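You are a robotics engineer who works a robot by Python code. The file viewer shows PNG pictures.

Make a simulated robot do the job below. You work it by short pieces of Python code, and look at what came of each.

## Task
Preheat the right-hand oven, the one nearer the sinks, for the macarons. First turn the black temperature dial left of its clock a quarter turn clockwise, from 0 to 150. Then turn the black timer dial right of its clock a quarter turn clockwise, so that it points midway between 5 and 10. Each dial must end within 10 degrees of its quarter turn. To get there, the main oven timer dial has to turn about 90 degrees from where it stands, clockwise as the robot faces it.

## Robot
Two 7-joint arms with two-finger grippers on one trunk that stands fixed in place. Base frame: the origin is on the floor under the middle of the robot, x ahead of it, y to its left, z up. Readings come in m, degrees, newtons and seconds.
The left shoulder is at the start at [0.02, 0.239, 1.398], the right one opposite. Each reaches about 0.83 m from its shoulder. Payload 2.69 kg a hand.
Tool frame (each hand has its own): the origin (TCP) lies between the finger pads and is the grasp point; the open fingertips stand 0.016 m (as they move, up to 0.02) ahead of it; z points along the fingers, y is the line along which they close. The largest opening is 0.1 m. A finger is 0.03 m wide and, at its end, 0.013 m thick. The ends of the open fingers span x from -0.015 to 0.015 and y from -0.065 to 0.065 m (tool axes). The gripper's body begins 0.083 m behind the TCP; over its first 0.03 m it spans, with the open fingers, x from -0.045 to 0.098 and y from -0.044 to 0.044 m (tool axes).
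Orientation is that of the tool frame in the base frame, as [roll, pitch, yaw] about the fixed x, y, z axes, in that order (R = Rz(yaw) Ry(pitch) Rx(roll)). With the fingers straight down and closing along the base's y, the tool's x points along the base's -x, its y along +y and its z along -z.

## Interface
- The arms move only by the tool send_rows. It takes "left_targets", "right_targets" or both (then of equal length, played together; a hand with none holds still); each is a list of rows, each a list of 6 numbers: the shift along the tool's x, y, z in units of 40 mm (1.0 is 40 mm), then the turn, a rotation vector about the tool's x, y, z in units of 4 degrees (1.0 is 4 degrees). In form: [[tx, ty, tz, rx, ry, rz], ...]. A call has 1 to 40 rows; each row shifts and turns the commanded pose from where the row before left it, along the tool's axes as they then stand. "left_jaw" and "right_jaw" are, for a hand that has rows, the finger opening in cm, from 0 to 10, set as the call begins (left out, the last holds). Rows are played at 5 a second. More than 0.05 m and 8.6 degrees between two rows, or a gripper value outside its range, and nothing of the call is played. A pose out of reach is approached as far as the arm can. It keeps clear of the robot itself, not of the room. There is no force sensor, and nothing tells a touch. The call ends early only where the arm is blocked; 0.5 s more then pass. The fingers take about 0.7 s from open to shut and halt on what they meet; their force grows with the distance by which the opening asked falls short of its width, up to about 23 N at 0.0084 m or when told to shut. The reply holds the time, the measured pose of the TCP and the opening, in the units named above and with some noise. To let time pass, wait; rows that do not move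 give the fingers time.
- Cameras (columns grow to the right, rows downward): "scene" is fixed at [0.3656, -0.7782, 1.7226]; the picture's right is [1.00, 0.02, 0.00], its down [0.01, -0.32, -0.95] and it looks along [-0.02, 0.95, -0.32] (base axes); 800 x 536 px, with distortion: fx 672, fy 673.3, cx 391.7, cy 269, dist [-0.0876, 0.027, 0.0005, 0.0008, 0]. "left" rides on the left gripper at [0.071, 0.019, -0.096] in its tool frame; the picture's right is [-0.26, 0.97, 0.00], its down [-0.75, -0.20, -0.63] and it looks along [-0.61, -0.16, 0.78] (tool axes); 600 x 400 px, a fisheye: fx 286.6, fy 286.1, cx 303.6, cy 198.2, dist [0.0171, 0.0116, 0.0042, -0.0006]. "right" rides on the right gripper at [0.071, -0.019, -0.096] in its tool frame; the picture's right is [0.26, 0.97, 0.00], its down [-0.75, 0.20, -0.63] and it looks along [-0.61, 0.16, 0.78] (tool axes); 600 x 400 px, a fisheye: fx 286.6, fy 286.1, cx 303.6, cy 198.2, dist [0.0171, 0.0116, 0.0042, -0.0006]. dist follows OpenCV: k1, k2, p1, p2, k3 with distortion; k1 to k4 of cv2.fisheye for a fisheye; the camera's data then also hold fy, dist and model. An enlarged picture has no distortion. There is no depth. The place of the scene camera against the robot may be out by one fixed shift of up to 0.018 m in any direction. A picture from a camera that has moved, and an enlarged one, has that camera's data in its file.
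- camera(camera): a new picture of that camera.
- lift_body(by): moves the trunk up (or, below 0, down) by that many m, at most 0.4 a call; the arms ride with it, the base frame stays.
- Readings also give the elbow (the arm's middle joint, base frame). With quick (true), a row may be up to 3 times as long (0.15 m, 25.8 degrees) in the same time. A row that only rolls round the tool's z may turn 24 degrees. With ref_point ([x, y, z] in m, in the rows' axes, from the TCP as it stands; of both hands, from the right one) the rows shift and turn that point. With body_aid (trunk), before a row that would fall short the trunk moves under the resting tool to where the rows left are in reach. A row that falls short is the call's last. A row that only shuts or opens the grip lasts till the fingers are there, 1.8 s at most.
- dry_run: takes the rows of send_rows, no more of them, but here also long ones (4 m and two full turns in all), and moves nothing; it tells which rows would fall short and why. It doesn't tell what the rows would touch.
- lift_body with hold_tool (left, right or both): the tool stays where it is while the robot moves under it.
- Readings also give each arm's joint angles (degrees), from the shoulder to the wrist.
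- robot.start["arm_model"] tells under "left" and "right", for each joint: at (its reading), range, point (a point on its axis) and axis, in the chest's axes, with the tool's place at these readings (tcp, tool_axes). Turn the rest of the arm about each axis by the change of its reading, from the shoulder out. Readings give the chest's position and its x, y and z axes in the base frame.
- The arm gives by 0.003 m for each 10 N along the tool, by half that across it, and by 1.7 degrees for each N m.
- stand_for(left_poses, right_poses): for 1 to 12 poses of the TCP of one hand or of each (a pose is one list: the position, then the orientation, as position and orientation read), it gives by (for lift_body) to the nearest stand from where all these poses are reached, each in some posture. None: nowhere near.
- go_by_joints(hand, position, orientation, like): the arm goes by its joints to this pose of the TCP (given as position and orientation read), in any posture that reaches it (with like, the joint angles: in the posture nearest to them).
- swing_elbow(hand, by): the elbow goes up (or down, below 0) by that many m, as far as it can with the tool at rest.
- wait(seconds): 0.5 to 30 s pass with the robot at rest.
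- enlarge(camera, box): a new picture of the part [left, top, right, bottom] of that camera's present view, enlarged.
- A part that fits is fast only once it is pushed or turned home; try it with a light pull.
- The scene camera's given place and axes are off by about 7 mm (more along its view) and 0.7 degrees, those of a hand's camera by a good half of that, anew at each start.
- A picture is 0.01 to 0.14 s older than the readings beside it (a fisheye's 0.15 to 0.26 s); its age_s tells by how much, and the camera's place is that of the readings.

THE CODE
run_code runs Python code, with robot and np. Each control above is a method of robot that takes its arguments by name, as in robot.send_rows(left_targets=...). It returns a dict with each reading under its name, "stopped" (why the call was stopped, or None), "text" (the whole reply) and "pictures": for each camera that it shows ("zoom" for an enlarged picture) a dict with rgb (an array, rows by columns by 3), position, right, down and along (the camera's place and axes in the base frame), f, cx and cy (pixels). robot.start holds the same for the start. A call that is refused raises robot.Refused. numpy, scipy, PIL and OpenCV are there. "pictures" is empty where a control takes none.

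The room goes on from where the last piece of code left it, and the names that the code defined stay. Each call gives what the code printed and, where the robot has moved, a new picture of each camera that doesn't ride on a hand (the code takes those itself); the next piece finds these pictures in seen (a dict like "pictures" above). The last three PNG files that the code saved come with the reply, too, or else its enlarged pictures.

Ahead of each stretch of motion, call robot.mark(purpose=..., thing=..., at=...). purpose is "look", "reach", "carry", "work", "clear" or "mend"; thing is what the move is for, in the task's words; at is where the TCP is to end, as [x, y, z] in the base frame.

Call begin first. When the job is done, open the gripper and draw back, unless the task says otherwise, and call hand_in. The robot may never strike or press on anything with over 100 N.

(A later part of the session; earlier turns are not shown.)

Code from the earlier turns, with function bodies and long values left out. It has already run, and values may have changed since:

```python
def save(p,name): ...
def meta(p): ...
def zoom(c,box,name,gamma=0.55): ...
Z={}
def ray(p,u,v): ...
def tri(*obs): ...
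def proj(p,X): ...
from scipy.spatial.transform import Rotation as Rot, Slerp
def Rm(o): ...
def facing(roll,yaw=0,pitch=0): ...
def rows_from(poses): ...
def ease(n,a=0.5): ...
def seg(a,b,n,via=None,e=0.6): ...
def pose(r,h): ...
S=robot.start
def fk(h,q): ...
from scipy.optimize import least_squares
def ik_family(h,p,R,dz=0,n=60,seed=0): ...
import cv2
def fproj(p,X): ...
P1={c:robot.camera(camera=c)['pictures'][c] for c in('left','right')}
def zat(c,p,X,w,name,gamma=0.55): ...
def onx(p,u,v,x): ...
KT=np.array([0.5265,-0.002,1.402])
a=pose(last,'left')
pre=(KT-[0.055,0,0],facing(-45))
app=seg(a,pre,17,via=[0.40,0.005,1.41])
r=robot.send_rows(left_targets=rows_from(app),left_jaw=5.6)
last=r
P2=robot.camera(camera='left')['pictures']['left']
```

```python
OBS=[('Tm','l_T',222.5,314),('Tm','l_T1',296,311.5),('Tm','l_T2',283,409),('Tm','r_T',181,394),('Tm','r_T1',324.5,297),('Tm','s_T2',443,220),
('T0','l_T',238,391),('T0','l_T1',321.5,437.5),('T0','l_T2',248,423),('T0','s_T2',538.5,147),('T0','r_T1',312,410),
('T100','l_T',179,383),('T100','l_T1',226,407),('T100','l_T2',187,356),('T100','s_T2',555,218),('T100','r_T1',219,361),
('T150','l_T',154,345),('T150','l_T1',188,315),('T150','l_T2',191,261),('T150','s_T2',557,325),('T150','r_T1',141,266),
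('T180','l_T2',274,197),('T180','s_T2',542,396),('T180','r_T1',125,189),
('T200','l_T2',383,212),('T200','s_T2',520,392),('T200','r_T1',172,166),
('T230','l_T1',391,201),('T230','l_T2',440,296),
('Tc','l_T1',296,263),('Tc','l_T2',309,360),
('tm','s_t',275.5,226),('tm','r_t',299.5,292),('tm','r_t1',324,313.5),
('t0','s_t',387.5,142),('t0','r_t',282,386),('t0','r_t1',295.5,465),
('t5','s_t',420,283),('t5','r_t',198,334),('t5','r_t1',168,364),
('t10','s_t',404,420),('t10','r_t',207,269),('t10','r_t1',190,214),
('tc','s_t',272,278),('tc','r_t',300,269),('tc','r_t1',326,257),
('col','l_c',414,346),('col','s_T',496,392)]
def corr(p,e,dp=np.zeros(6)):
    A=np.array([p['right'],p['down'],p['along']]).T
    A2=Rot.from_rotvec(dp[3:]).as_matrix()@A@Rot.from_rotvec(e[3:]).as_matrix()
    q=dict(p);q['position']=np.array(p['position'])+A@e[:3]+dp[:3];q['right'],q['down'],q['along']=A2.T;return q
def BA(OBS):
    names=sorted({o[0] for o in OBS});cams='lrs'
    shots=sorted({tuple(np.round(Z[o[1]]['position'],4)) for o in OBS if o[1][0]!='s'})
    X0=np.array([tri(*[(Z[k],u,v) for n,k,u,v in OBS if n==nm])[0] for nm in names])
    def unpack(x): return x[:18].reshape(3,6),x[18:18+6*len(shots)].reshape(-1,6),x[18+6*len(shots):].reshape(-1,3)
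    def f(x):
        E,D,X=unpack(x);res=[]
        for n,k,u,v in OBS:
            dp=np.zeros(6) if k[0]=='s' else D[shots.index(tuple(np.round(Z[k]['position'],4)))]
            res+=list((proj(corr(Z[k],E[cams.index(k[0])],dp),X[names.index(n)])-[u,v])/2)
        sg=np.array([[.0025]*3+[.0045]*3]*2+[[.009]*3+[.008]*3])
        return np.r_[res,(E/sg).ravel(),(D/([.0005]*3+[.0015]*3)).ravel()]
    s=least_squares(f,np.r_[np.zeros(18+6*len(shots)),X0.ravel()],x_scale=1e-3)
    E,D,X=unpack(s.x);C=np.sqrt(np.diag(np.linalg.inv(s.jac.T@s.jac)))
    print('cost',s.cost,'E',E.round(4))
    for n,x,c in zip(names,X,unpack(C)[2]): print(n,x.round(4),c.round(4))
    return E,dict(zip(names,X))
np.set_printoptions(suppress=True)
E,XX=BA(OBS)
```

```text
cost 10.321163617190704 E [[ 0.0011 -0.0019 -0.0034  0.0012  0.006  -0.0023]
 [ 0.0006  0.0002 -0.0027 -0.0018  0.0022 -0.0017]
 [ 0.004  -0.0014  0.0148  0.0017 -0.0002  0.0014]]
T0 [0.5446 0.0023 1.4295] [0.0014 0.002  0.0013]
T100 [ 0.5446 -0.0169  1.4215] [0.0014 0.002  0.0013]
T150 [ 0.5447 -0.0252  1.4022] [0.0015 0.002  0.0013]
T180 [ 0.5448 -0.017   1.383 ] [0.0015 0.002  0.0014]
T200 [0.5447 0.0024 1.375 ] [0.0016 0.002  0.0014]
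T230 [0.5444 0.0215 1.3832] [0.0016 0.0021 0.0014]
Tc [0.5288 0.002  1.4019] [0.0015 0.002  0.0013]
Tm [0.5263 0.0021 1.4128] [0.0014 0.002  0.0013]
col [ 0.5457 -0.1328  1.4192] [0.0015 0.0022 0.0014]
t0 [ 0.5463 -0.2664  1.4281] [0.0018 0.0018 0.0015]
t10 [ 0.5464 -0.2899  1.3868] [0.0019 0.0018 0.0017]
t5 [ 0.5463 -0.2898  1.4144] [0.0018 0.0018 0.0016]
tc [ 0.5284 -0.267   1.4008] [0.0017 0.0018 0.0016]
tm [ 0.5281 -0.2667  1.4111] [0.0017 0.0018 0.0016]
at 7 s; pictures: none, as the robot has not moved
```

```python
Z['l_f1']=zoom('left',[180,155,280,265],'z1.png',0.45)
Z['l_f2']=zoom('left',[340,115,460,245],'z2.png',0.45)
```

```text
z1.png (600, 600, 3) {'position': [0.3738, -0.0384, 1.3366], 'right': [0.002, 0.8655, -0.501], 'down': [-0.6291, 0.3905, 0.6721], 'along': [0.7774, 0.3139, 0.5452], 'f': 1447.2, 'cx': 697.4, 'cy': 233.9, 'age_s': 0.209}
z2.png (600, 600, 3) {'position': [0.3738, -0.0384, 1.3366], 'right': [0.002, 0.8655, -0.501], 'down': [-0.6291, 0.3905, 0.6721], 'along': [0.7774, 0.3139, 0.5452], 'f': 1168.8, 'cx': -137.8, 'cy': 386.8, 'age_s': 0.209}
at 7 s; pictures: z1.png, z2.png
```

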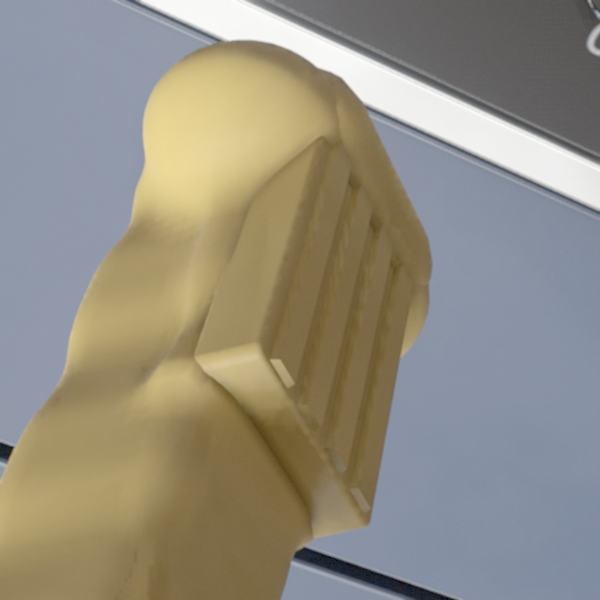

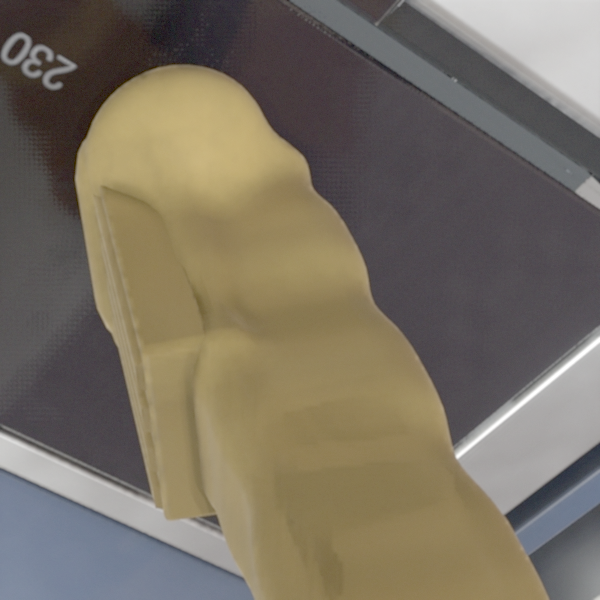

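```python
TOOL={'l':dict(pose=pose(last,'left'),obs=[('l_f1',325,137,1,-1,0),('l_f1',260,345,1,-1,1),('l_f1',369,525,-1,-1,1),('l_f2',103,187,1,1,0),('l_f2',143,346,1,1,1),('l_f2',165,519,-1,1,1)],half=0.028)}
def toolcam(p,c):
    s=1 if c=='l' else -1
    q=dict(p);q['position']=np.array([0.071,0.019*s,-0.096]);q['right'],q['down'],q['along']=TAX[c];return q
TAX={}
for c,h,k in(('l','left','l_T'),('r','right','r_t')):
    R=Rm(S[h+'_orientation']);TAX[c]=[R.inv().apply(Z[k][a]) for a in('right','down','along')]
print(TAX['l'],[pose(last,'left')[1].inv().apply(Z['l_T2'][a]) for a in('right','down','along')],pose(last,'left')[1].inv().apply(np.array(Z['l_T2']['position'])-last['left_position']))
def BA(OBS):
    names=sorted({o[0] for o in OBS});cams='lrs'
    shots=sorted({tuple(np.round(Z[o[1]]['position'],4)) for o in OBS if o[1][0]!='s'})
    X0=np.array([tri(*[(Z[k],u,v) for n,k,u,v in OBS if n==nm])[0] for nm in names])
    def unpack(x): return x[:18].reshape(3,6),x[18:18+6*len(shots)].reshape(-1,6),x[18+6*len(shots):-4].reshape(-1,3),x[-4:]
    def f(x):
        E,D,X,G=unpack(x);res=[]
        for n,k,u,v in OBS:
            dp=np.zeros(6) if k[0]=='s' else D[shots.index(tuple(np.round(Z[k]['position'],4)))]
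            res+=list((proj(corr(Z[k],E[cams.index(k[0])],dp),X[names.index(n)])-[u,v])/2)
        for c,T in TOOL.items():
            for k,u,v,sx,sy,iz in T['obs']:
                res+=list((proj(corr(toolcam(Z[k],c),E[cams.index(c)]),[sx*G[0],sy*(T['half']+G[1]),G[2+iz]])-[u,v])/4)
        sg=np.array([[.0025]*3+[.0045]*3]*2+[[.009]*3+[.008]*3])
        return np.r_[res,(E/sg).ravel(),(D/([.0005]*3+[.0015]*3)).ravel(),(G[1]-0.001)/0.001]
    s=least_squares(f,np.r_[np.zeros(18+6*len(shots)),X0.ravel(),0.012,0.001,0.008,-0.015],x_scale=1e-3)
    E,D,X,G=unpack(s.x);C=np.sqrt(np.diag(np.linalg.inv(s.jac.T@s.jac)))
    print('cost',s.cost,'E',E.round(4),'G',G.round(4))
    for n,x,c in zip(names,X,unpack(C)[2]): print(n,x.round(4),c.round(4))
    return E,dict(zip(names,X))
E,XX=BA(OBS)
```

```text
[array([-0.25770467,  0.96629958,  0.00260932]), array([-0.75209597, -0.19901277, -0.62833894]), array([-0.60654156, -0.16387589,  0.77801242])] [array([-0.25942801,  0.96581164,  0.00048942]), array([-0.75024482, -0.20120781, -0.62978059]), array([-0.60814981, -0.16365639,  0.77685096])] [ 0.07114982  0.02029727 -0.09793719]
cost 13.480206215369714 E [[ 0.0012 -0.0019 -0.0032  0.0007  0.0062 -0.002 ]
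 [ 0.0007  0.0003 -0.0027 -0.0019  0.0022 -0.0016]
 [ 0.0041 -0.0014  0.0148  0.0017 -0.0002  0.0013]] G [ 0.0107  0.0013  0.0082 -0.0184]
T0 [0.5447 0.0024 1.4295] [0.0011 0.0008 0.0011]
T100 [ 0.5447 -0.0168  1.4216] [0.0011 0.0008 0.0011]
T150 [ 0.5448 -0.025   1.4022] [0.0011 0.0008 0.0011]
T180 [ 0.5449 -0.0169  1.383 ] [0.0012 0.0008 0.0011]
T200 [0.5448 0.0025 1.375 ] [0.0013 0.0008 0.0011]
T230 [0.5445 0.0217 1.3833] [0.0013 0.0008 0.0011]
Tc [0.5289 0.0021 1.402 ] [0.0012 0.0008 0.0011]
Tm [0.5264 0.0023 1.4129] [0.0011 0.0007 0.0011]
col [ 0.5459 -0.1326  1.4192] [0.0012 0.0013 0.0011]
t0 [ 0.5464 -0.2663  1.4281] [0.0016 0.0014 0.0014]
t10 [ 0.5465 -0.2898  1.3869] [0.0017 0.0015 0.0015]
t5 [ 0.5464 -0.2897  1.4144] [0.0016 0.0014 0.0015]
tc [ 0.5285 -0.2669  1.4009] [0.0016 0.0014 0.0015]
tm [ 0.5282 -0.2666  1.4112] [0.0016 0.0014 0.0014]
at 7 s; pictures: none, as the robot has not moved
```

```python
ms=[robot.camera(camera='left') for i in range(1)]
a=(np.array([0.4717,-0.0023,1.4015]),facing(-45))
gT=np.array([0.522,0.0022,1.4022])
ps=seg(a,(gT,facing(-45)),6,via=[0.49,0.0022,1.4022],e=0.9)
robot.mark(purpose='reach',thing='temperature dial',at=gT.tolist())
r=robot.send_rows(left_targets=rows_from(ps));last=r
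print(r['text'])
P3=robot.camera(camera='left')['pictures']['left'];save(P3,'z3.png')
Z['l_T3']=zat('left',P3,gT+[0.005,0,0],110,'z1.png',0.45)
Z['s_T3']=zoom('scene',[480,270,600,360],'z2.png')
```

```text
time: 8.9
left_position: [0.5204, 0.0025, 1.4011]
left_orientation: [-90.0, 45.0, -90.0]
left_gripper_width: 0.0563
left_joint angles: [146.4, 11.8, 66.5, 110.7, -133.5, -77.9, 156.2]
left_elbow: [0.206, 0.2783, 1.4879]
right_position: [0.3724, -0.291, 1.4259]
right_orientation: [-179.8, 0.0, -179.9]
right_gripper_width: 0.0998
right_joint angles: [170.4, 30.0, 36.3, 76.3, -32.7, -110.0, 23.7]
right_elbow: [0.0932, -0.3827, 1.5094]
left joints allow a turn about the tool's z of: [350.0, -50.0]
trunk travel left (down, up): [-0.455, 0.235]
chest position: [0.0208, -0.0005, 1.228]
chest axes: [[0.9999, -0.0001, -0.0172], [0.0001, 1.0, 0.0], [0.0172, 0.0, 0.9999]]
z1.png (600, 600, 3) {'position': [0.4232, -0.0338, 1.3389], 'right': [-0.0002, 0.8656, -0.5008], 'down': [-0.6295, 0.389, 0.6726], 'along': [0.777, 0.3154, 0.5446], 'f': 694.1, 'cx': 304.6, 'cy': 359.7, 'age_s': 0.199}
z2.png (538, 800, 3) {'position': [0.3656, -0.7782, 1.7226], 'right': [0.9998, 0.0203, 0.0], 'down': [0.0065, -0.3204, -0.9473], 'along': [-0.0193, 0.9471, -0.3204], 'f': 3982.8, 'cx': -484.9, 'cy': -5.7, 'age_s': 0.033}
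at 9 s; pictures: scene, z3.png, z1.png, z2.png
```

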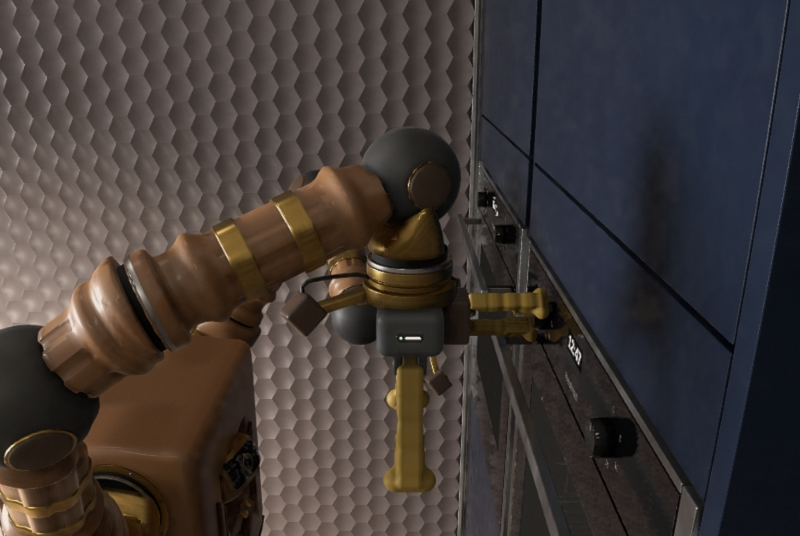

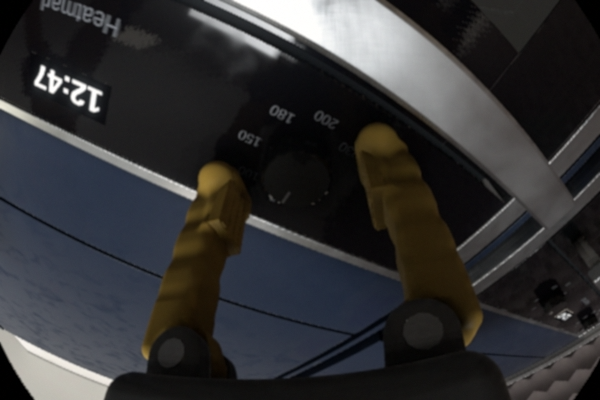

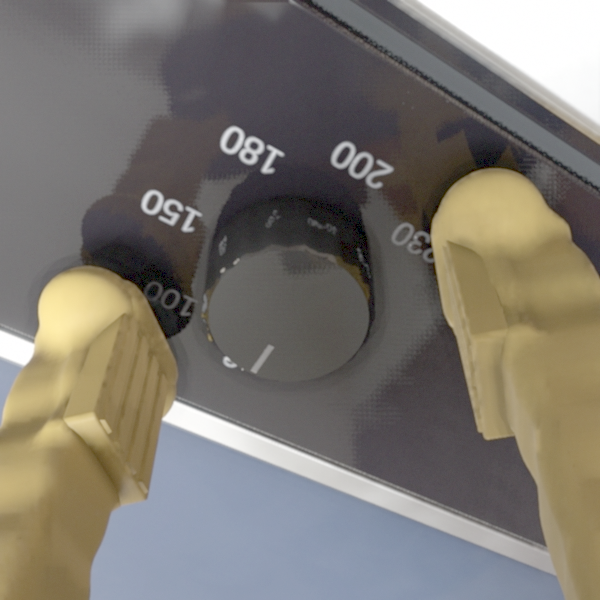

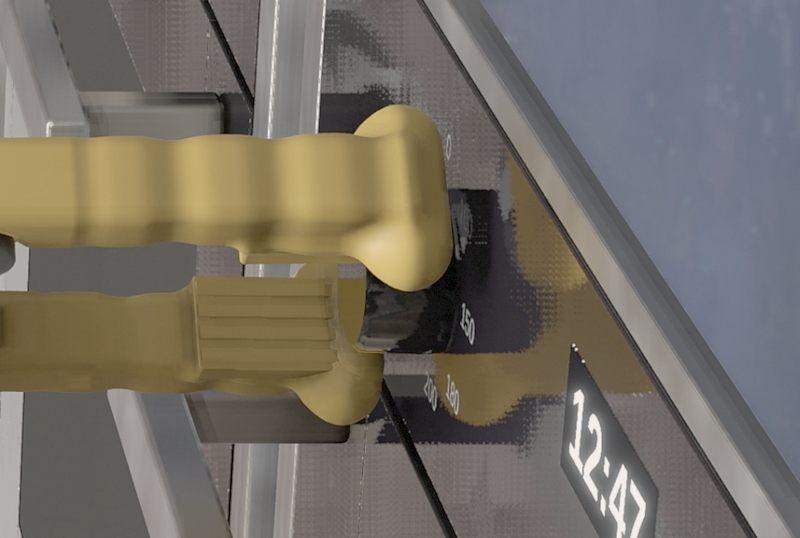

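```python
def face_fit(key,c,pts,ztool):
    p=corr(toolcam(Z[key],c),E['lrs'.index(c)]);Q=[]
    for uv in pts:
        o,d=ray(p,*uv);Q.append((o+d*(ztool-o[2])/d[2])[:2])
    return np.array(Q)
def circ(Q):
    s=np.linalg.lstsq(np.c_[2*Q,np.ones(len(Q))],(Q**2).sum(1),rcond=None)[0];return s[:2],np.sqrt(s[2]+s[:2]@s[:2])
for z in(0.004,0.0055,0.007):
    Q=face_fit('l_T3','l',[(208,315),(230,266),(288,245),(345,268),(370,312),(348,360),(290,381),(235,364)],z)
    M=face_fit('l_T3','l',[(271,346),(254,372)],z)
    print(z,circ(Q),M.round(4),np.degrees(np.arctan2(*(M[1]-M[0])[::-1])))
print(robot.camera(camera='left')['text'])
```

```text
0.004 (array([0.00490262, 0.00012459]), np.float64(0.01459029642443013)) [[-0.0003 -0.0046]
 [-0.0054 -0.0095]] -136.6672055658416
0.0055 (array([ 0.00387803, -0.00018543]), np.float64(0.014806353442056589)) [[-0.0014 -0.005 ]
 [-0.0066 -0.01  ]] -136.66720556584153
0.007 (array([ 0.00285345, -0.00049544]), np.float64(0.01502241045968304)) [[-0.0025 -0.0054]
 [-0.0078 -0.0104]] -136.66720556584167
taken
at 9 s; pictures: none, as the robot has not moved
```

```python
OBS+=[('Tm','l_T3',262.5,359),('T150','l_T3',171,211),('T180','l_T3',252,150),('T200','l_T3',362,164),('T100','l_T3',169,297)]
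OBS=[o for o in OBS if o[0]!='Tc']
E,XX=BA(OBS)
p=corr(Z['l_T3'],E[0])
for n in('Tm','T150','T180','T200','T100'): print(n,proj(p,XX[n]).round(1))
R=pose(last,'left')[1]
print(R.inv().apply(np.array(Z['l_T3']['position'])-last['left_position']),[R.inv().apply(Z['l_T3'][a]).round(4) for a in('right','down','along')])
pc=corr(toolcam(Z['l_T3'],'l'),E[0])
for z in(0.022,0.024,0.026):
    Q=face_fit('l_T3','l',[(169,297),(171,211),(252,150),(362,164)],z);print(z,Q.round(4).tolist(),circ(Q))
```

```text
cost 15.181322995936931 E [[ 0.0011 -0.0016 -0.0039  0.0003  0.0066 -0.0023]
 [ 0.0005  0.0008 -0.0027 -0.0023  0.002  -0.0014]
 [ 0.0046 -0.0017  0.0144  0.0019  0.      0.0015]] G [ 0.0107  0.0014  0.0077 -0.0189]
T0 [0.5454 0.0024 1.4299] [0.001  0.0007 0.001 ]
T100 [ 0.5455 -0.0169  1.4219] [0.001  0.0007 0.001 ]
T150 [ 0.5455 -0.025   1.4025] [0.001  0.0007 0.001 ]
T180 [ 0.5455 -0.0169  1.3834] [0.0011 0.0006 0.001 ]
T200 [0.5454 0.0024 1.3754] [0.0011 0.0007 0.001 ]
T230 [0.5452 0.0218 1.3836] [0.0013 0.0007 0.001 ]
Tm [0.5271 0.0023 1.4132] [0.001  0.0006 0.001 ]
col [ 0.5465 -0.1328  1.4196] [0.0011 0.0012 0.0011]
t0 [ 0.547  -0.2664  1.4284] [0.0015 0.0014 0.0014]
t10 [ 0.5472 -0.29    1.3872] [0.0016 0.0014 0.0015]
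t5 [ 0.5471 -0.2899  1.4147] [0.0016 0.0014 0.0014]
tc [ 0.5292 -0.267   1.4012] [0.0015 0.0014 0.0014]
tm [ 0.5288 -0.2667  1.4115] [0.0015 0.0014 0.0014]
Tm [263.5 361. ]
T150 [170.7 211.3]
T180 [252.7 149.8]
T200 [363.9 164.6]
T100 [169.5 299.6]
[ 0.06965002  0.01831407 -0.0972    ] [array([-0.258 ,  0.9662, -0.0002]), array([-0.7507, -0.2005, -0.6295]), array([-0.6081, -0.1621,  0.777 ])]
0.022 [[0.0038, -0.0262], [0.022, -0.0186], [0.0295, -0.0002], [0.022, 0.0183]] (array([ 0.00345833, -0.00009552]), np.float64(0.026085813869699916))
0.024 [[0.0026, -0.0269], [0.0211, -0.0192], [0.0287, -0.0005], [0.0211, 0.0183]] (array([ 0.00227773, -0.00044826]), np.float64(0.026520620944592208))
0.026 [[0.0014, -0.0277], [0.0202, -0.0199], [0.028, -0.0009], [0.0202, 0.0182]] (array([ 0.00109714, -0.000801  ]), np.float64(0.026955428019484525))
at 9 s; pictures: none, as the robot has not moved
```

```python
robot.mark(purpose='reach',thing='temperature dial',at=[0.523,0.0023,1.4022])
r=robot.send_rows(left_targets=[[0,0,0.05,0,0,0],[0]*6,[0]*6],left_jaw=2.2);last=r
print(r['text'])
P4=robot.camera(camera='left')['pictures']['left']
Z['l_T4']=zat('left',P3,gT+[0.005,0,0],110,'z1.png',0.45)
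Z['s_T4']=zoom('scene',[480,270,600,360],'z2.png')
```

```text
time: 9.6
left_position: [0.5232, 0.0025, 1.403]
left_orientation: [-89.9, 45.1, -89.9]
left_gripper_width: 0.0339
left_joint angles: [146.3, 11.7, 66.3, 110.3, -133.7, -77.6, 156.0]
left_elbow: [0.2065, 0.2785, 1.4879]
right_position: [0.3725, -0.2917, 1.4258]
right_orientation: [-179.8, 0.0, -179.9]
right_gripper_width: 0.0998
right_joint angles: [170.4, 30.0, 36.3, 76.3, -32.7, -110.0, 23.7]
right_elbow: [0.0932, -0.3827, 1.5094]
left joints allow a turn about the tool's z of: [350.0, -50.0]
trunk travel left (down, up): [-0.455, 0.235]
chest position: [0.0209, -0.001, 1.228]
chest axes: [[0.9999, -0.0001, -0.0172], [0.0001, 1.0, 0.0004], [0.0172, -0.0004, 0.9999]]
z1.png (600, 600, 3) {'position': [0.4254, -0.0347, 1.3395], 'right': [-0.0006, 0.8656, -0.5007], 'down': [-0.6306, 0.3882, 0.6719], 'along': [0.776, 0.3163, 0.5457], 'f': 694.1, 'cx': 304.6, 'cy': 359.7, 'age_s': 0.219}
z2.png (538, 800, 3) {'position': [0.3656, -0.7782, 1.7226], 'right': [0.9998, 0.0203, 0.0], 'down': [0.0065, -0.3204, -0.9473], 'along': [-0.0193, 0.9471, -0.3204], 'f': 3982.8, 'cx': -484.9, 'cy': -5.7, 'age_s': 0.02}
at 10 s; pictures: scene, z1.png, z2.png
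```

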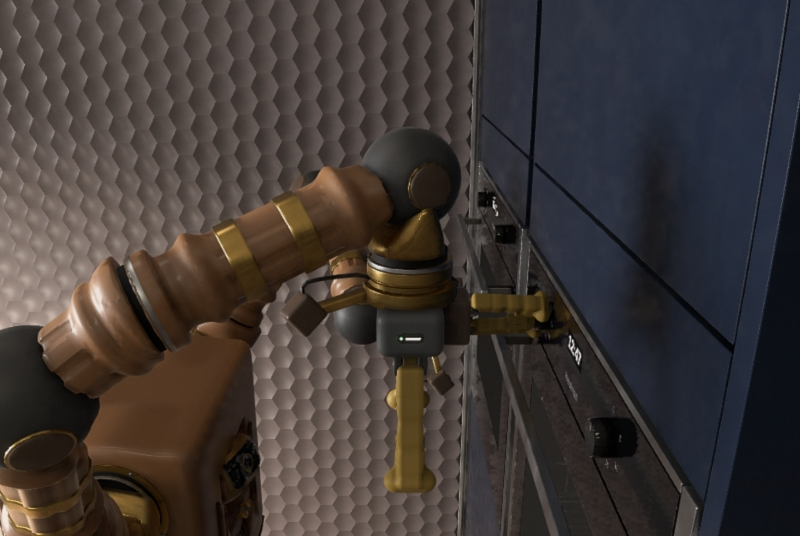

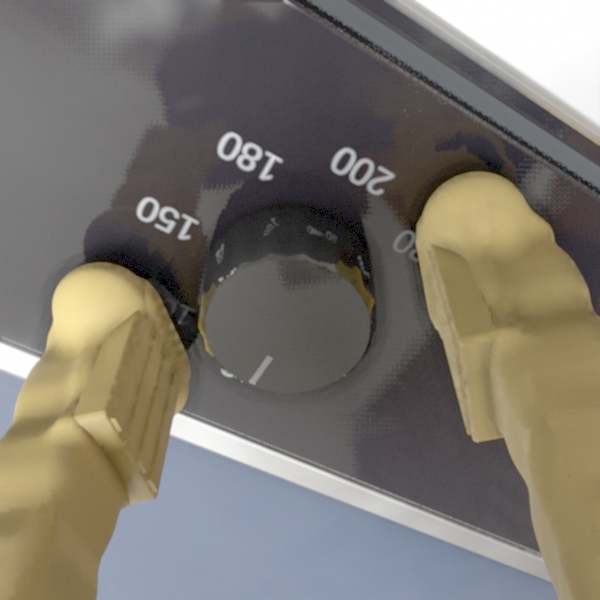

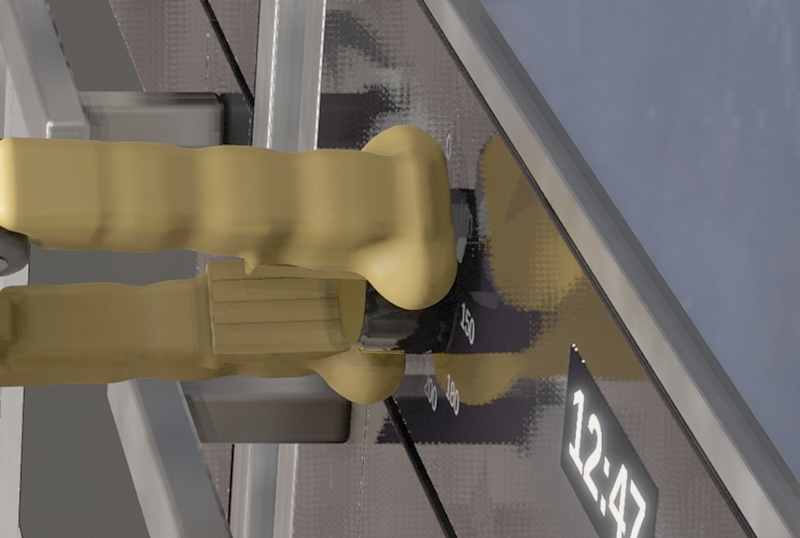

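```python
robot.mark(purpose='work',thing='temperature dial',at=[0.523,0.0023,1.4022])
d=np.diff(ease(14,0.6))*90
r=robot.send_rows(left_targets=[[0,0,0,0,0,float(x/4)] for x in d]+[[0]*6]);last=r
print(r['text'])
P5=robot.camera(camera='left')['pictures']['left'];save(P5,'z3.png')
Z['l_T5']=zat('left',P3,gT+[0.005,0,0],110,'z1.png',0.45)
Z['s_T5']=zoom('scene',[480,270,600,360],'z2.png')
```

```text
time: 12.9
left_position: [0.523, 0.0013, 1.4021]
left_orientation: [89.8, 45.1, 89.6]
left_gripper_width: 0.0339
left_joint angles: [160.6, 3.1, 51.4, 110.3, -126.8, -63.7, 78.6]
left_elbow: [0.1434, 0.2328, 1.5244]
right_position: [0.372, -0.2922, 1.4258]
right_orientation: [-179.9, 0.0, -179.9]
right_gripper_width: 0.0998
right_joint angles: [170.4, 30.0, 36.3, 76.4, -32.7, -109.9, 23.7]
right_elbow: [0.0932, -0.3827, 1.5094]
left joints allow a turn about the tool's z of: [260.0, -140.0]
trunk travel left (down, up): [-0.455, 0.235]
chest position: [0.0217, -0.0011, 1.2279]
chest axes: [[0.9999, 0.0, -0.0169], [0.0, 1.0, 0.0008], [0.0169, -0.0008, 0.9999]]
z1.png (600, 600, 3) {'position': [0.4265, 0.0644, 1.3667], 'right': [0.0005, 0.5037, 0.8639], 'down': [-0.633, -0.6687, 0.3902], 'along': [0.7741, -0.547, 0.3186], 'f': 694.1, 'cx': 304.6, 'cy': 359.7, 'age_s': 0.217}
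z2.png (538, 800, 3) {'position': [0.3656, -0.7782, 1.7226], 'right': [0.9998, 0.0203, 0.0], 'down': [0.0065, -0.3204, -0.9473], 'along': [-0.0193, 0.9471, -0.3204], 'f': 3982.8, 'cx': -484.9, 'cy': -5.7, 'age_s': 0.018}
at 13 s; pictures: scene, z3.png, z1.png, z2.png
```

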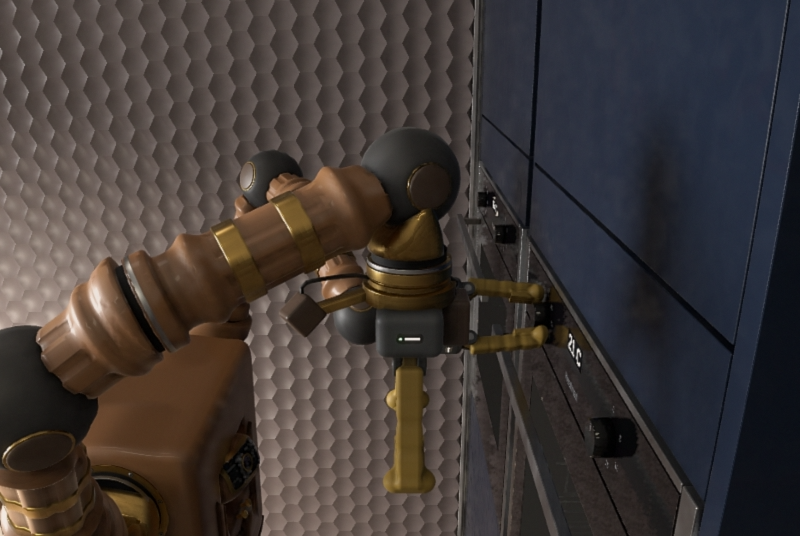

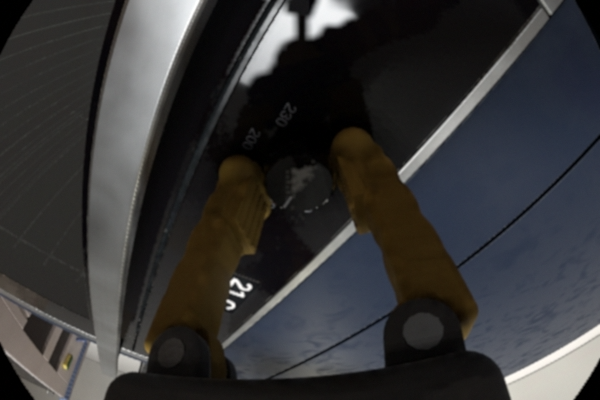

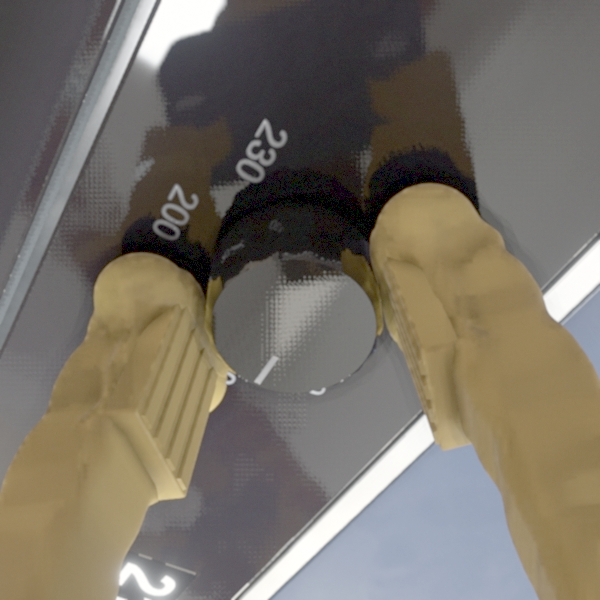

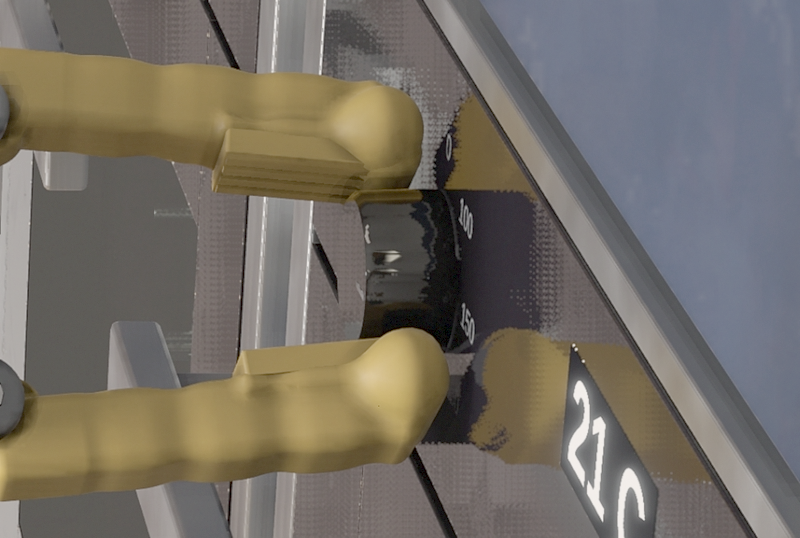

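```python
def mark_angle(key,c,box,x,thr=None,show=None):
    p=corr(Z[key],E['lrs'.index(c)]);g=Z[key]['rgb'].astype(float).mean(2)
    l,t,rr,b=box;sub=g[t:b,l:rr];th=thr or (np.percentile(sub,99.5)+np.median(sub))/2
    n,lab,st,_=cv2.connectedComponentsWithStats((sub>th).astype(np.uint8));k=1+np.argmax(st[1:,4])
    vs,us=np.nonzero(lab==k);Q=np.array([onx(p,u+l,v+t,x)[1:] for u,v in zip(us,vs)])
    m=Q.mean(0);w,V=np.linalg.eigh(np.cov(Q.T));dv=V[:,1]
    return m,np.degrees(np.arctan2(-dv[0],dv[1]))%180,len(us)
for k,box in(('l_T1',(280,280,312,336)),('l_T2',(265,385,300,426)),('l_T3',(248,338,282,374)),('l_T5',(252,352,282,386))):
    m,a,n=mark_angle(k,'l',box,0.5271);print(k,m.round(4),round(a,1),n,'by position',np.degrees(np.arctan2(-(m[0]-0.0023),m[1]-1.4025)).round(1))
Kt=np.array([0.5288,-0.2666,1.4012])
aL=(np.array([0.523,0.002,1.4022]),facing(45))
retL=seg(aL,(np.array([0.42,0.012,1.41]),facing(45)),9,via=[0.46,0.002,1.4022],e=0.8)
aR=pose(last,'right');preR=(Kt-[0.055,0,0],facing(-45))
appR=seg(aR,preR,17,via=[0.43,-0.275,1.41])
print(robot.dry_run(left_targets=rows_from(retL))['text'])
g=(Kt-[0.004,0,0],facing(-45));e=(g[0],facing(45));b=(np.array([0.43,-0.27,1.42]),e[1])
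print(robot.dry_run(right_targets=rows_from(appR+seg(preR,g,4)[1:]+seg(g,e,12,e=0)[1:]+seg(e,b,6)[1:]))['text'])
```

```text
l_T1 [0.0019 1.4135] 0.1 260 by position 2.3
l_T2 [0.0027 1.4134] 0.1 219 by position -2.3
l_T3 [0.0017 1.4129] 0.1 187 by position 3.6
l_T5 [-0.0098  1.4036] 90.0 189 by position 84.9
every row is in reach
every row is in reach
at 13 s; pictures: scene
```

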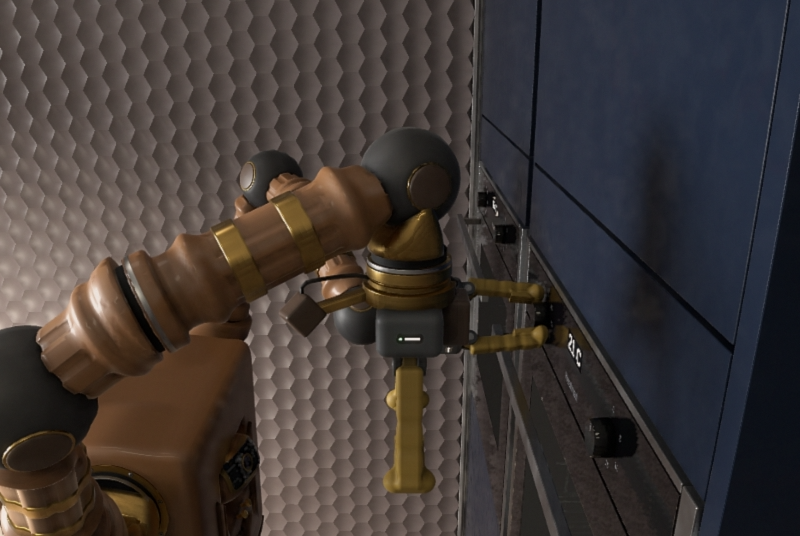

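```python
robot.mark(purpose='clear',thing='temperature dial',at=[0.42,0.012,1.41])
r=robot.send_rows(left_targets=[[0]*6]*2+rows_from(retL),left_jaw=5.6);print(r['stopped'],r['left_position'],r['left_gripper_width'])
if r['stopped'] is None:
    aR=pose(r,'right');appR=seg(aR,preR,17,via=[0.43,-0.275,1.41])
    robot.mark(purpose='reach',thing='timer dial',at=preR[0].tolist())
    r=robot.send_rows(right_targets=rows_from(appR)+[[0]*6],right_jaw=5.6)
last=r;print(r['text'])
P6={c:robot.camera(camera=c)['pictures'][c] for c in('left','right')}
Z['l_T6']=zat('left',P6['left'],KT+[0.005,0,0],60,'z1.png')
Z['r_t2']=zat('right',P6['right'],Kt+[0.005,0,0],85,'z2.png')
Z['s_t2']=zoom('scene',[500,380,660,490],'z3.png')
```

```text
None [0.4186, 0.0136, 1.4099] 0.056
time: 21.5
left_position: [0.4183, 0.0131, 1.41]
left_orientation: [90.1, 45.1, 90.0]
left_gripper_width: 0.056
left_joint angles: [155.9, 14.4, 74.1, 125.3, -122.5, -87.2, 70.2]
left_elbow: [0.1572, 0.2905, 1.5158]
right_position: [0.4718, -0.2667, 1.4019]
right_orientation: [-89.8, 44.9, -90.0]
right_gripper_width: 0.0556
right_joint angles: [152.8, 66.9, 63.2, 136.4, -139.8, -65.9, 38.6]
right_elbow: [0.0983, -0.526, 1.3584]
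right joints allow a turn about the tool's z of: [140.0, -220.0]
trunk travel left (down, up): [-0.455, 0.235]
chest position: [0.0212, -0.0002, 1.2278]
chest axes: [[0.9999, 0.0, -0.0171], [0.0, 1.0, 0.0001], [0.0171, -0.0001, 0.9999]]
z1.png (600, 600, 3) {'position': [0.3218, 0.0762, 1.3739], 'right': [0.0031, 0.4999, 0.8661], 'down': [-0.63, -0.6716, 0.3898], 'along': [0.7765, -0.5469, 0.3128], 'f': 1240.1, 'cx': 392.3, 'cy': 726.7, 'age_s': 0.196}
z2.png (600, 600, 3) {'position': [0.3758, -0.3299, 1.3655], 'right': [0.0017, 0.5001, -0.866], 'down': [-0.6302, 0.6729, 0.3874], 'along': [0.7765, 0.545, 0.3164], 'f': 886.4, 'cx': 294.4, 'cy': 557.6, 'age_s': 0.192}
z3.png (538, 800, 3) {'position': [0.3656, -0.7782, 1.7226], 'right': [0.9998, 0.0203, 0.0], 'down': [0.0065, -0.3204, -0.9473], 'along': [-0.0193, 0.9471, -0.3204], 'f': 3167.0, 'cx': -502.0, 'cy': -524.3, 'age_s': 0.03}
at 22 s; pictures: scene, z1.png, z2.png, z3.png
```

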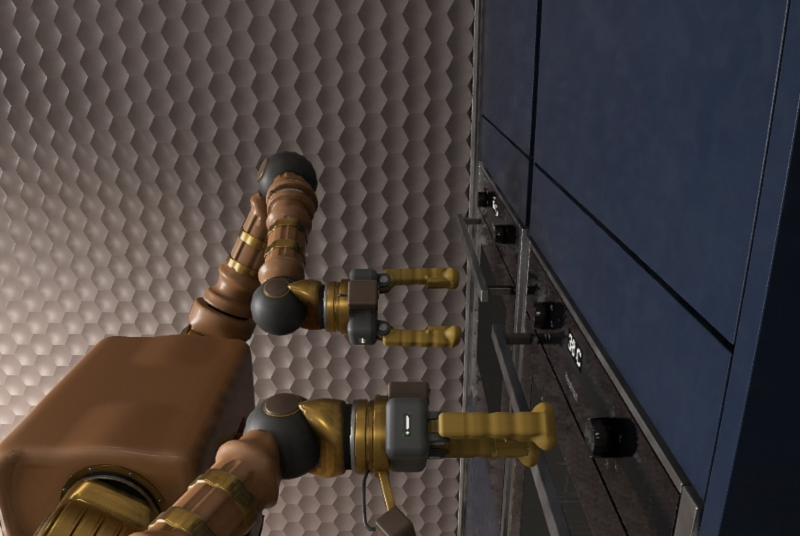

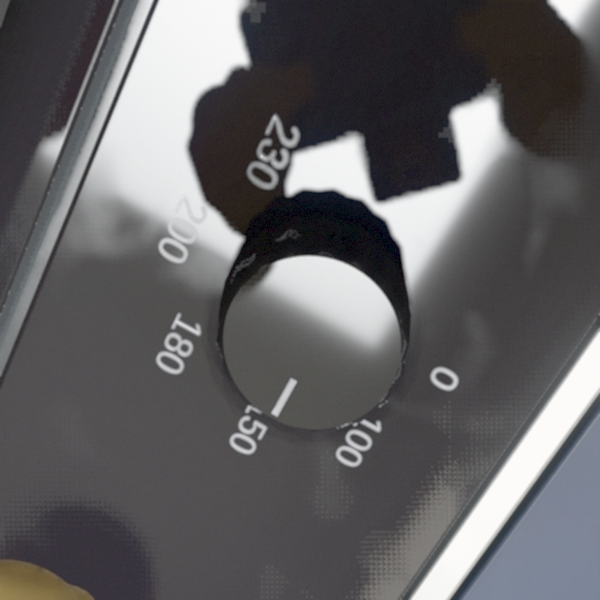

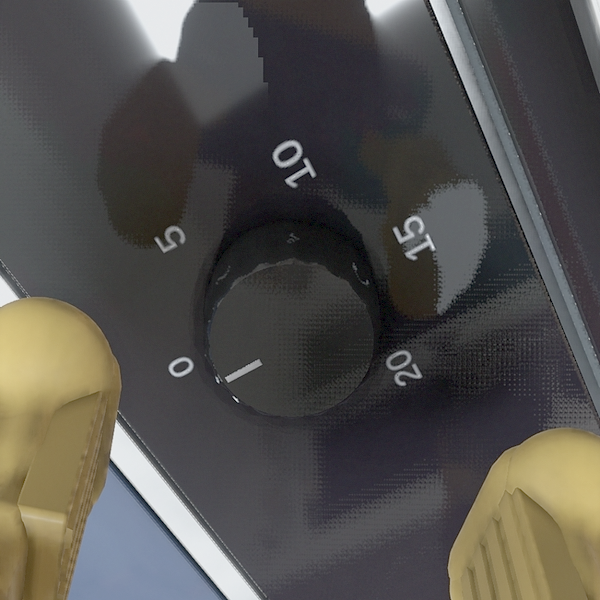

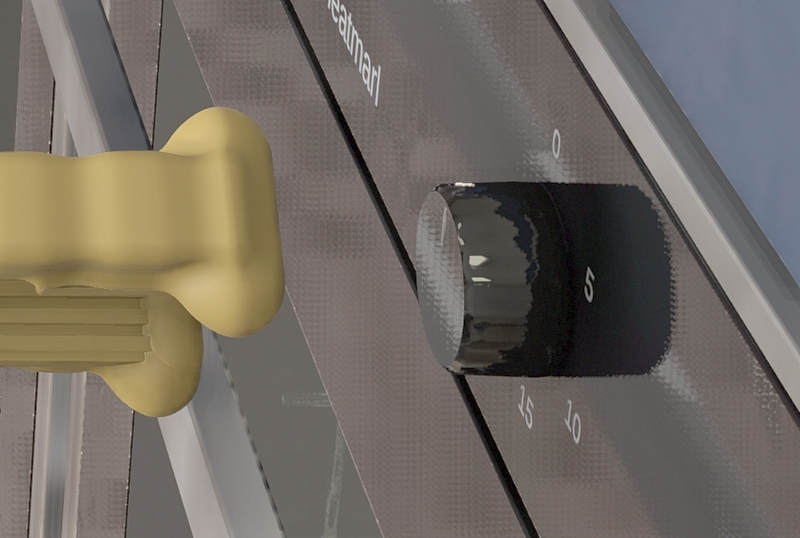

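```python
print(mark_angle('l_T6','l',(268,370,305,418),0.5271))
Z['r_f1']=zoom('right',[140,115,260,245],'z1.png',0.45)
Z['r_f2']=zoom('right',[320,155,420,265],'z2.png',0.45)
OBS+=[('tm','r_t2',243.5,371),('t0','r_t2',181,367),('t5','r_t2',170,239),('t10','r_t2',294,163),('t15','r_t2',414,238),('t15','s_t2',526,407),('t0','s_t2',556,144),('t5','s_t2',589,285),('t10','s_t2',573,422)]
E,XX=BA(OBS)
```

```text
(array([-0.00985982,  1.40347031]), np.float64(90.15070898801851), 278)
z1.png (600, 600, 3) {'position': [0.3758, -0.3299, 1.3655], 'right': [0.0017, 0.5001, -0.866], 'down': [-0.6302, 0.6729, 0.3874], 'along': [0.7765, 0.545, 0.3164], 'f': 1157.8, 'cx': 768.4, 'cy': 386.7, 'age_s': 0.192}
z2.png (600, 600, 3) {'position': [0.3758, -0.3299, 1.3655], 'right': [0.0017, 0.5001, -0.866], 'down': [-0.6302, 0.6729, 0.3874], 'along': [0.7765, 0.545, 0.3164], 'f': 1458.2, 'cx': -60.1, 'cy': 233.7, 'age_s': 0.192}
cost 16.088633770634722 E [[ 0.0012 -0.0014 -0.0039  0.0011  0.0065 -0.0022]
 [ 0.0014  0.0003 -0.0026 -0.0026  0.0012 -0.0001]
 [ 0.0022 -0.0027  0.0148  0.001   0.0026  0.0024]] G [ 0.0107  0.0013  0.0074 -0.0192]
T0 [0.5451 0.0024 1.4299] [0.0008 0.0006 0.0008]
T100 [ 0.5452 -0.0168  1.4219] [0.0008 0.0006 0.0008]
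T150 [ 0.5452 -0.025   1.4026] [0.0008 0.0006 0.0008]
T180 [ 0.5452 -0.0169  1.3835] [0.0009 0.0006 0.0008]
T200 [0.5452 0.0024 1.3754] [0.0009 0.0006 0.0008]
T230 [0.545  0.0218 1.3836] [0.0011 0.0007 0.0009]
Tm [0.5269 0.0023 1.4133] [0.0008 0.0006 0.0008]
col [ 0.5459 -0.1327  1.4197] [0.0008 0.0011 0.0008]
t0 [ 0.5461 -0.2661  1.4285] [0.0009 0.0013 0.0009]
t10 [ 0.5463 -0.2896  1.3872] [0.001  0.0014 0.001 ]
t15 [ 0.5464 -0.2661  1.3738] [0.0011 0.0014 0.0009]
t5 [ 0.5461 -0.2896  1.4148] [0.001  0.0014 0.001 ]
tc [ 0.5283 -0.2667  1.4013] [0.001  0.0013 0.001 ]
tm [ 0.5278 -0.2664  1.4116] [0.0009 0.0013 0.0009]
at 22 s; pictures: z1.png, z2.png
```

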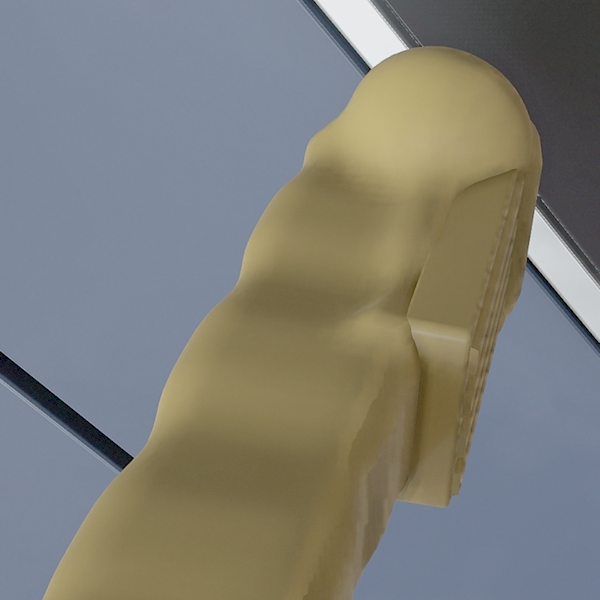

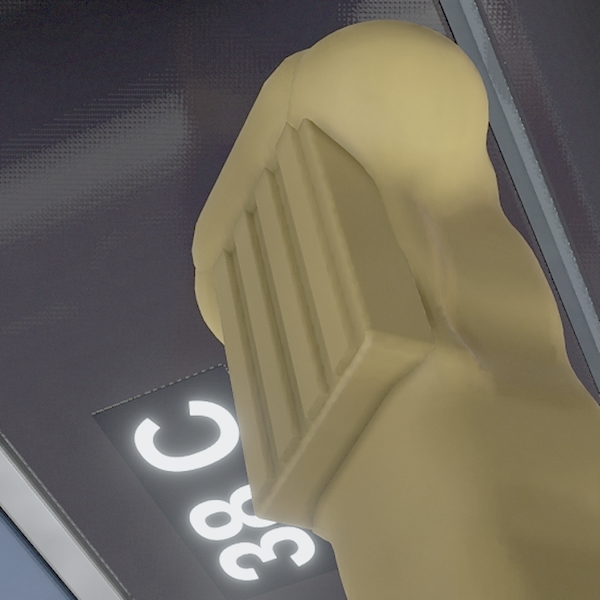

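```python
TOOL['r']=dict(obs=[('r_f1',517,169,1,-1,0),('r_f1',471,331,1,-1,1),('r_f1',449,506,-1,-1,1),('r_f2',306,119,1,1,0),('r_f2',370,332,1,1,1),('r_f2',255,516,-1,1,1)],half=0.028)
E,XX=BA(OBS)
print(mark_angle('r_t2','r',(224,352,268,386),XX['tm'][0]),mark_angle('r_t1','r',(310,284,338,340),XX['tm'][0]))
print(robot.camera(camera='right')['pictures']['right']['position'],last['right_position'])
```

```text
cost 20.982668914715607 E [[ 0.0012 -0.001  -0.0049  0.0023  0.0056 -0.0023]
 [-0.0007 -0.0007 -0.0034 -0.0046  0.0025 -0.0018]
 [ 0.001  -0.0026  0.0136  0.0009  0.0037  0.0014]] G [ 0.0108  0.0015  0.0071 -0.0198]
T0 [0.5451 0.0022 1.4301] [0.0008 0.0006 0.0008]
T100 [ 0.5452 -0.0171  1.4221] [0.0007 0.0006 0.0008]
T150 [ 0.5452 -0.0253  1.4027] [0.0007 0.0006 0.0008]
T180 [ 0.5453 -0.0172  1.3835] [0.0008 0.0006 0.0008]
T200 [0.5453 0.0023 1.3754] [0.0009 0.0006 0.0007]
T230 [0.545  0.0216 1.3836] [0.001  0.0007 0.0008]
Tm [0.5268 0.002  1.4134] [0.0007 0.0006 0.0008]
col [ 0.5458 -0.1332  1.4199] [0.0008 0.001  0.0008]
t0 [ 0.5455 -0.2678  1.4293] [0.0008 0.0007 0.0007]
t10 [ 0.5458 -0.2913  1.388 ] [0.0009 0.0007 0.0007]
t15 [ 0.5459 -0.2679  1.3747] [0.001  0.0009 0.0007]
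t5 [ 0.5456 -0.2912  1.4156] [0.0009 0.0007 0.0007]
tc [ 0.5277 -0.2683  1.402 ] [0.0009 0.0007 0.0008]
tm [ 0.5272 -0.2681  1.4124] [0.0008 0.0007 0.0007]
(array([-0.26840252,  1.41303484]), np.float64(179.8250570919777), 233) (array([-0.26826447,  1.41167185]), np.float64(179.97878462212606), 321)
[ 0.3758 -0.3299  1.3655] [0.4718, -0.2667, 1.4019]
at 22 s; pictures: none, as the robot has not moved
```

```python
a=(np.array([0.472,-0.2667,1.4017]),facing(-45));gt=np.array([0.5238,-0.2677,1.402])
robot.mark(purpose='reach',thing='timer dial',at=gt.tolist())
r=robot.send_rows(right_targets=rows_from(seg(a,(gt,facing(-45)),6,via=[0.49,gt[1],gt[2]],e=0.9)))
print(r['stopped'],r['right_position'],r['right_orientation'])
if r['stopped'] is None and np.linalg.norm(np.array(r['right_position'])-gt)<0.003:
    r=robot.send_rows(right_targets=[[0]*6]*4,right_jaw=2.2)
last=r;print(r['text'])
P7=robot.camera(camera='right')['pictures']['right']
Z['r_t3']=zat('right',P7,gt+[0.005,0,0],110,'z1.png',0.45)
Z['s_t3']=zoom('scene',[520,380,680,490],'z2.png')
```

```text
None [0.5218, -0.2669, 1.4043] [-89.8, 44.9, -90.0]
time: 23.3
left_position: [0.4183, 0.0131, 1.41]
left_orientation: [90.1, 45.1, 90.0]
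left_gripper_width: 0.056
left_joint angles: [155.9, 14.4, 74.1, 125.3, -122.5, -87.2, 70.2]
left_elbow: [0.1572, 0.2905, 1.5158]
right_position: [0.5218, -0.2669, 1.4043]
right_orientation: [-89.8, 44.9, -90.0]
right_gripper_width: 0.0556
right_joint angles: [147.8, 61.9, 61.5, 127.4, -144.4, -60.1, 40.4]
right_elbow: [0.1267, -0.5136, 1.3701]
right joints allow a turn about the tool's z of: [150.0, -230.0]
trunk travel left (down, up): [-0.455, 0.235]
chest position: [0.0213, -0.0002, 1.2278]
chest axes: [[0.9999, 0.0, -0.0171], [0.0, 1.0, 0.0001], [0.0171, -0.0001, 0.9999]]
z1.png (600, 600, 3) {'position': [0.4269, -0.3311, 1.3669], 'right': [0.0003, 0.4991, -0.8665], 'down': [-0.6297, 0.6732, 0.3875], 'along': [0.7768, 0.5456, 0.3144], 'f': 695.5, 'cx': 292.5, 'cy': 353.9, 'age_s': 0.177}
z2.png (538, 800, 3) {'position': [0.3656, -0.7782, 1.7226], 'right': [0.9998, 0.0203, 0.0], 'down': [0.0065, -0.3204, -0.9473], 'along': [-0.0193, 0.9471, -0.3204], 'f': 3157.5, 'cx': -596.0, 'cy': -523.1, 'age_s': 0.048}
at 23 s; pictures: scene, z1.png, z2.png
```

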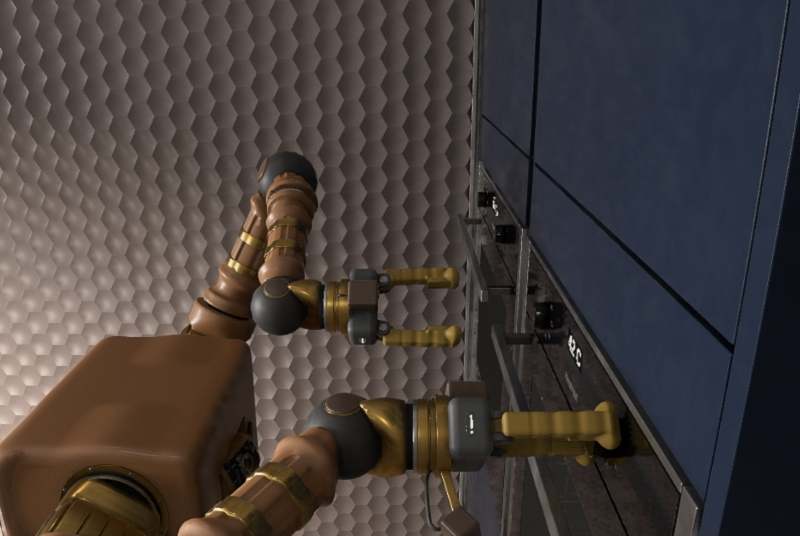

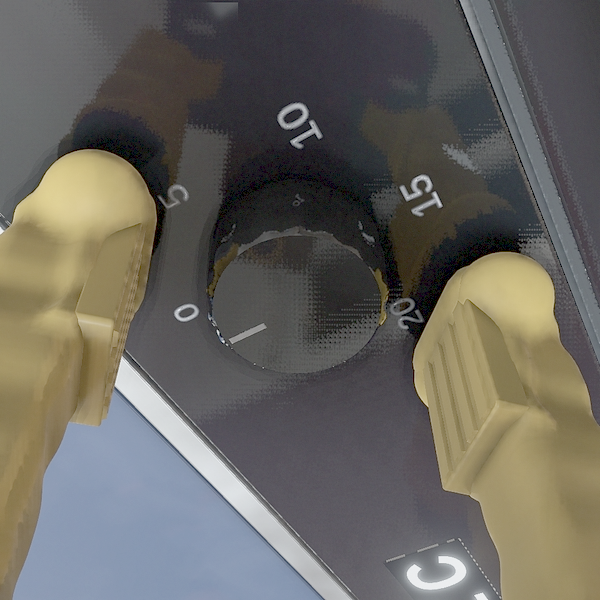

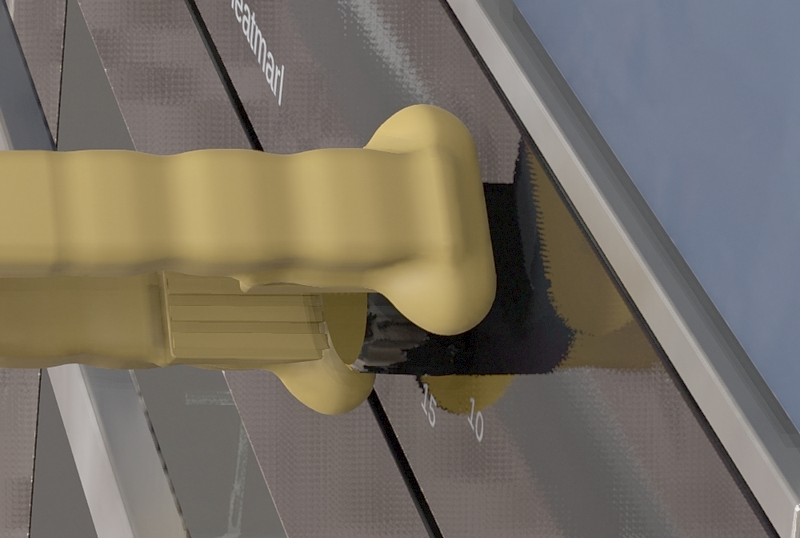

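```python
for z in(0.021,0.023,0.025):
    Q=face_fit('r_t3','r',[(186,313),(173,197),(300,125),(421,194),(406,314)],z);print(z,circ(Q))
OBS+=[('tm','r_t3',248,334),('t0','r_t3',186,313),('t10','r_t3',300,125),('t15','r_t3',421,194)]
print(np.array(Z['r_t3']['position'])-facing(-45).apply([0.071,-0.019,-0.096]),np.array(Z['r_t2']['position'])-facing(-45).apply([0.071,-0.019,-0.096]))
E,XX=BA(OBS)
```

```text
0.021 (array([ 0.00312465, -0.00035504]), np.float64(0.026927166309606305))
0.023 (array([ 0.00194513, -0.00001985]), np.float64(0.02737896502304974))
0.025 (array([0.00076562, 0.00031533]), np.float64(0.0278307637364932))
[ 0.5229     -0.26746039  1.40366955] [ 0.4718     -0.26626039  1.40226955]
cost 22.798044219205128 E [[ 0.0012 -0.0007 -0.0051  0.0022  0.0057 -0.0025]
 [-0.0006 -0.0005 -0.0036 -0.0049  0.0021 -0.0018]
 [ 0.0002 -0.0036  0.0119 -0.0001  0.0044  0.0003]] G [ 0.0108  0.0015  0.0067 -0.0202]
T0 [0.5453 0.0022 1.4304] [0.0007 0.0006 0.0007]
T100 [ 0.5454 -0.0171  1.4224] [0.0007 0.0006 0.0007]
T150 [ 0.5454 -0.0253  1.4029] [0.0007 0.0006 0.0007]
T180 [ 0.5456 -0.0171  1.3837] [0.0008 0.0006 0.0007]
T200 [0.5456 0.0024 1.3756] [0.0009 0.0006 0.0007]
T230 [0.5452 0.0217 1.3838] [0.001  0.0007 0.0008]
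Tm [0.527  0.0021 1.4136] [0.0007 0.0005 0.0007]
col [ 0.5461 -0.1332  1.4202] [0.0007 0.001  0.0008]
t0 [ 0.5458 -0.2679  1.4296] [0.0007 0.0007 0.0006]
t10 [ 0.5462 -0.2915  1.3882] [0.0008 0.0007 0.0006]
t15 [ 0.5463 -0.2681  1.3748] [0.0009 0.0008 0.0006]
t5 [ 0.5459 -0.2914  1.4159] [0.0008 0.0007 0.0006]
tc [ 0.528  -0.2685  1.4023] [0.0008 0.0007 0.0007]
tm [ 0.5274 -0.2682  1.4127] [0.0007 0.0007 0.0006]
at 23 s; pictures: none, as the robot has not moved
```

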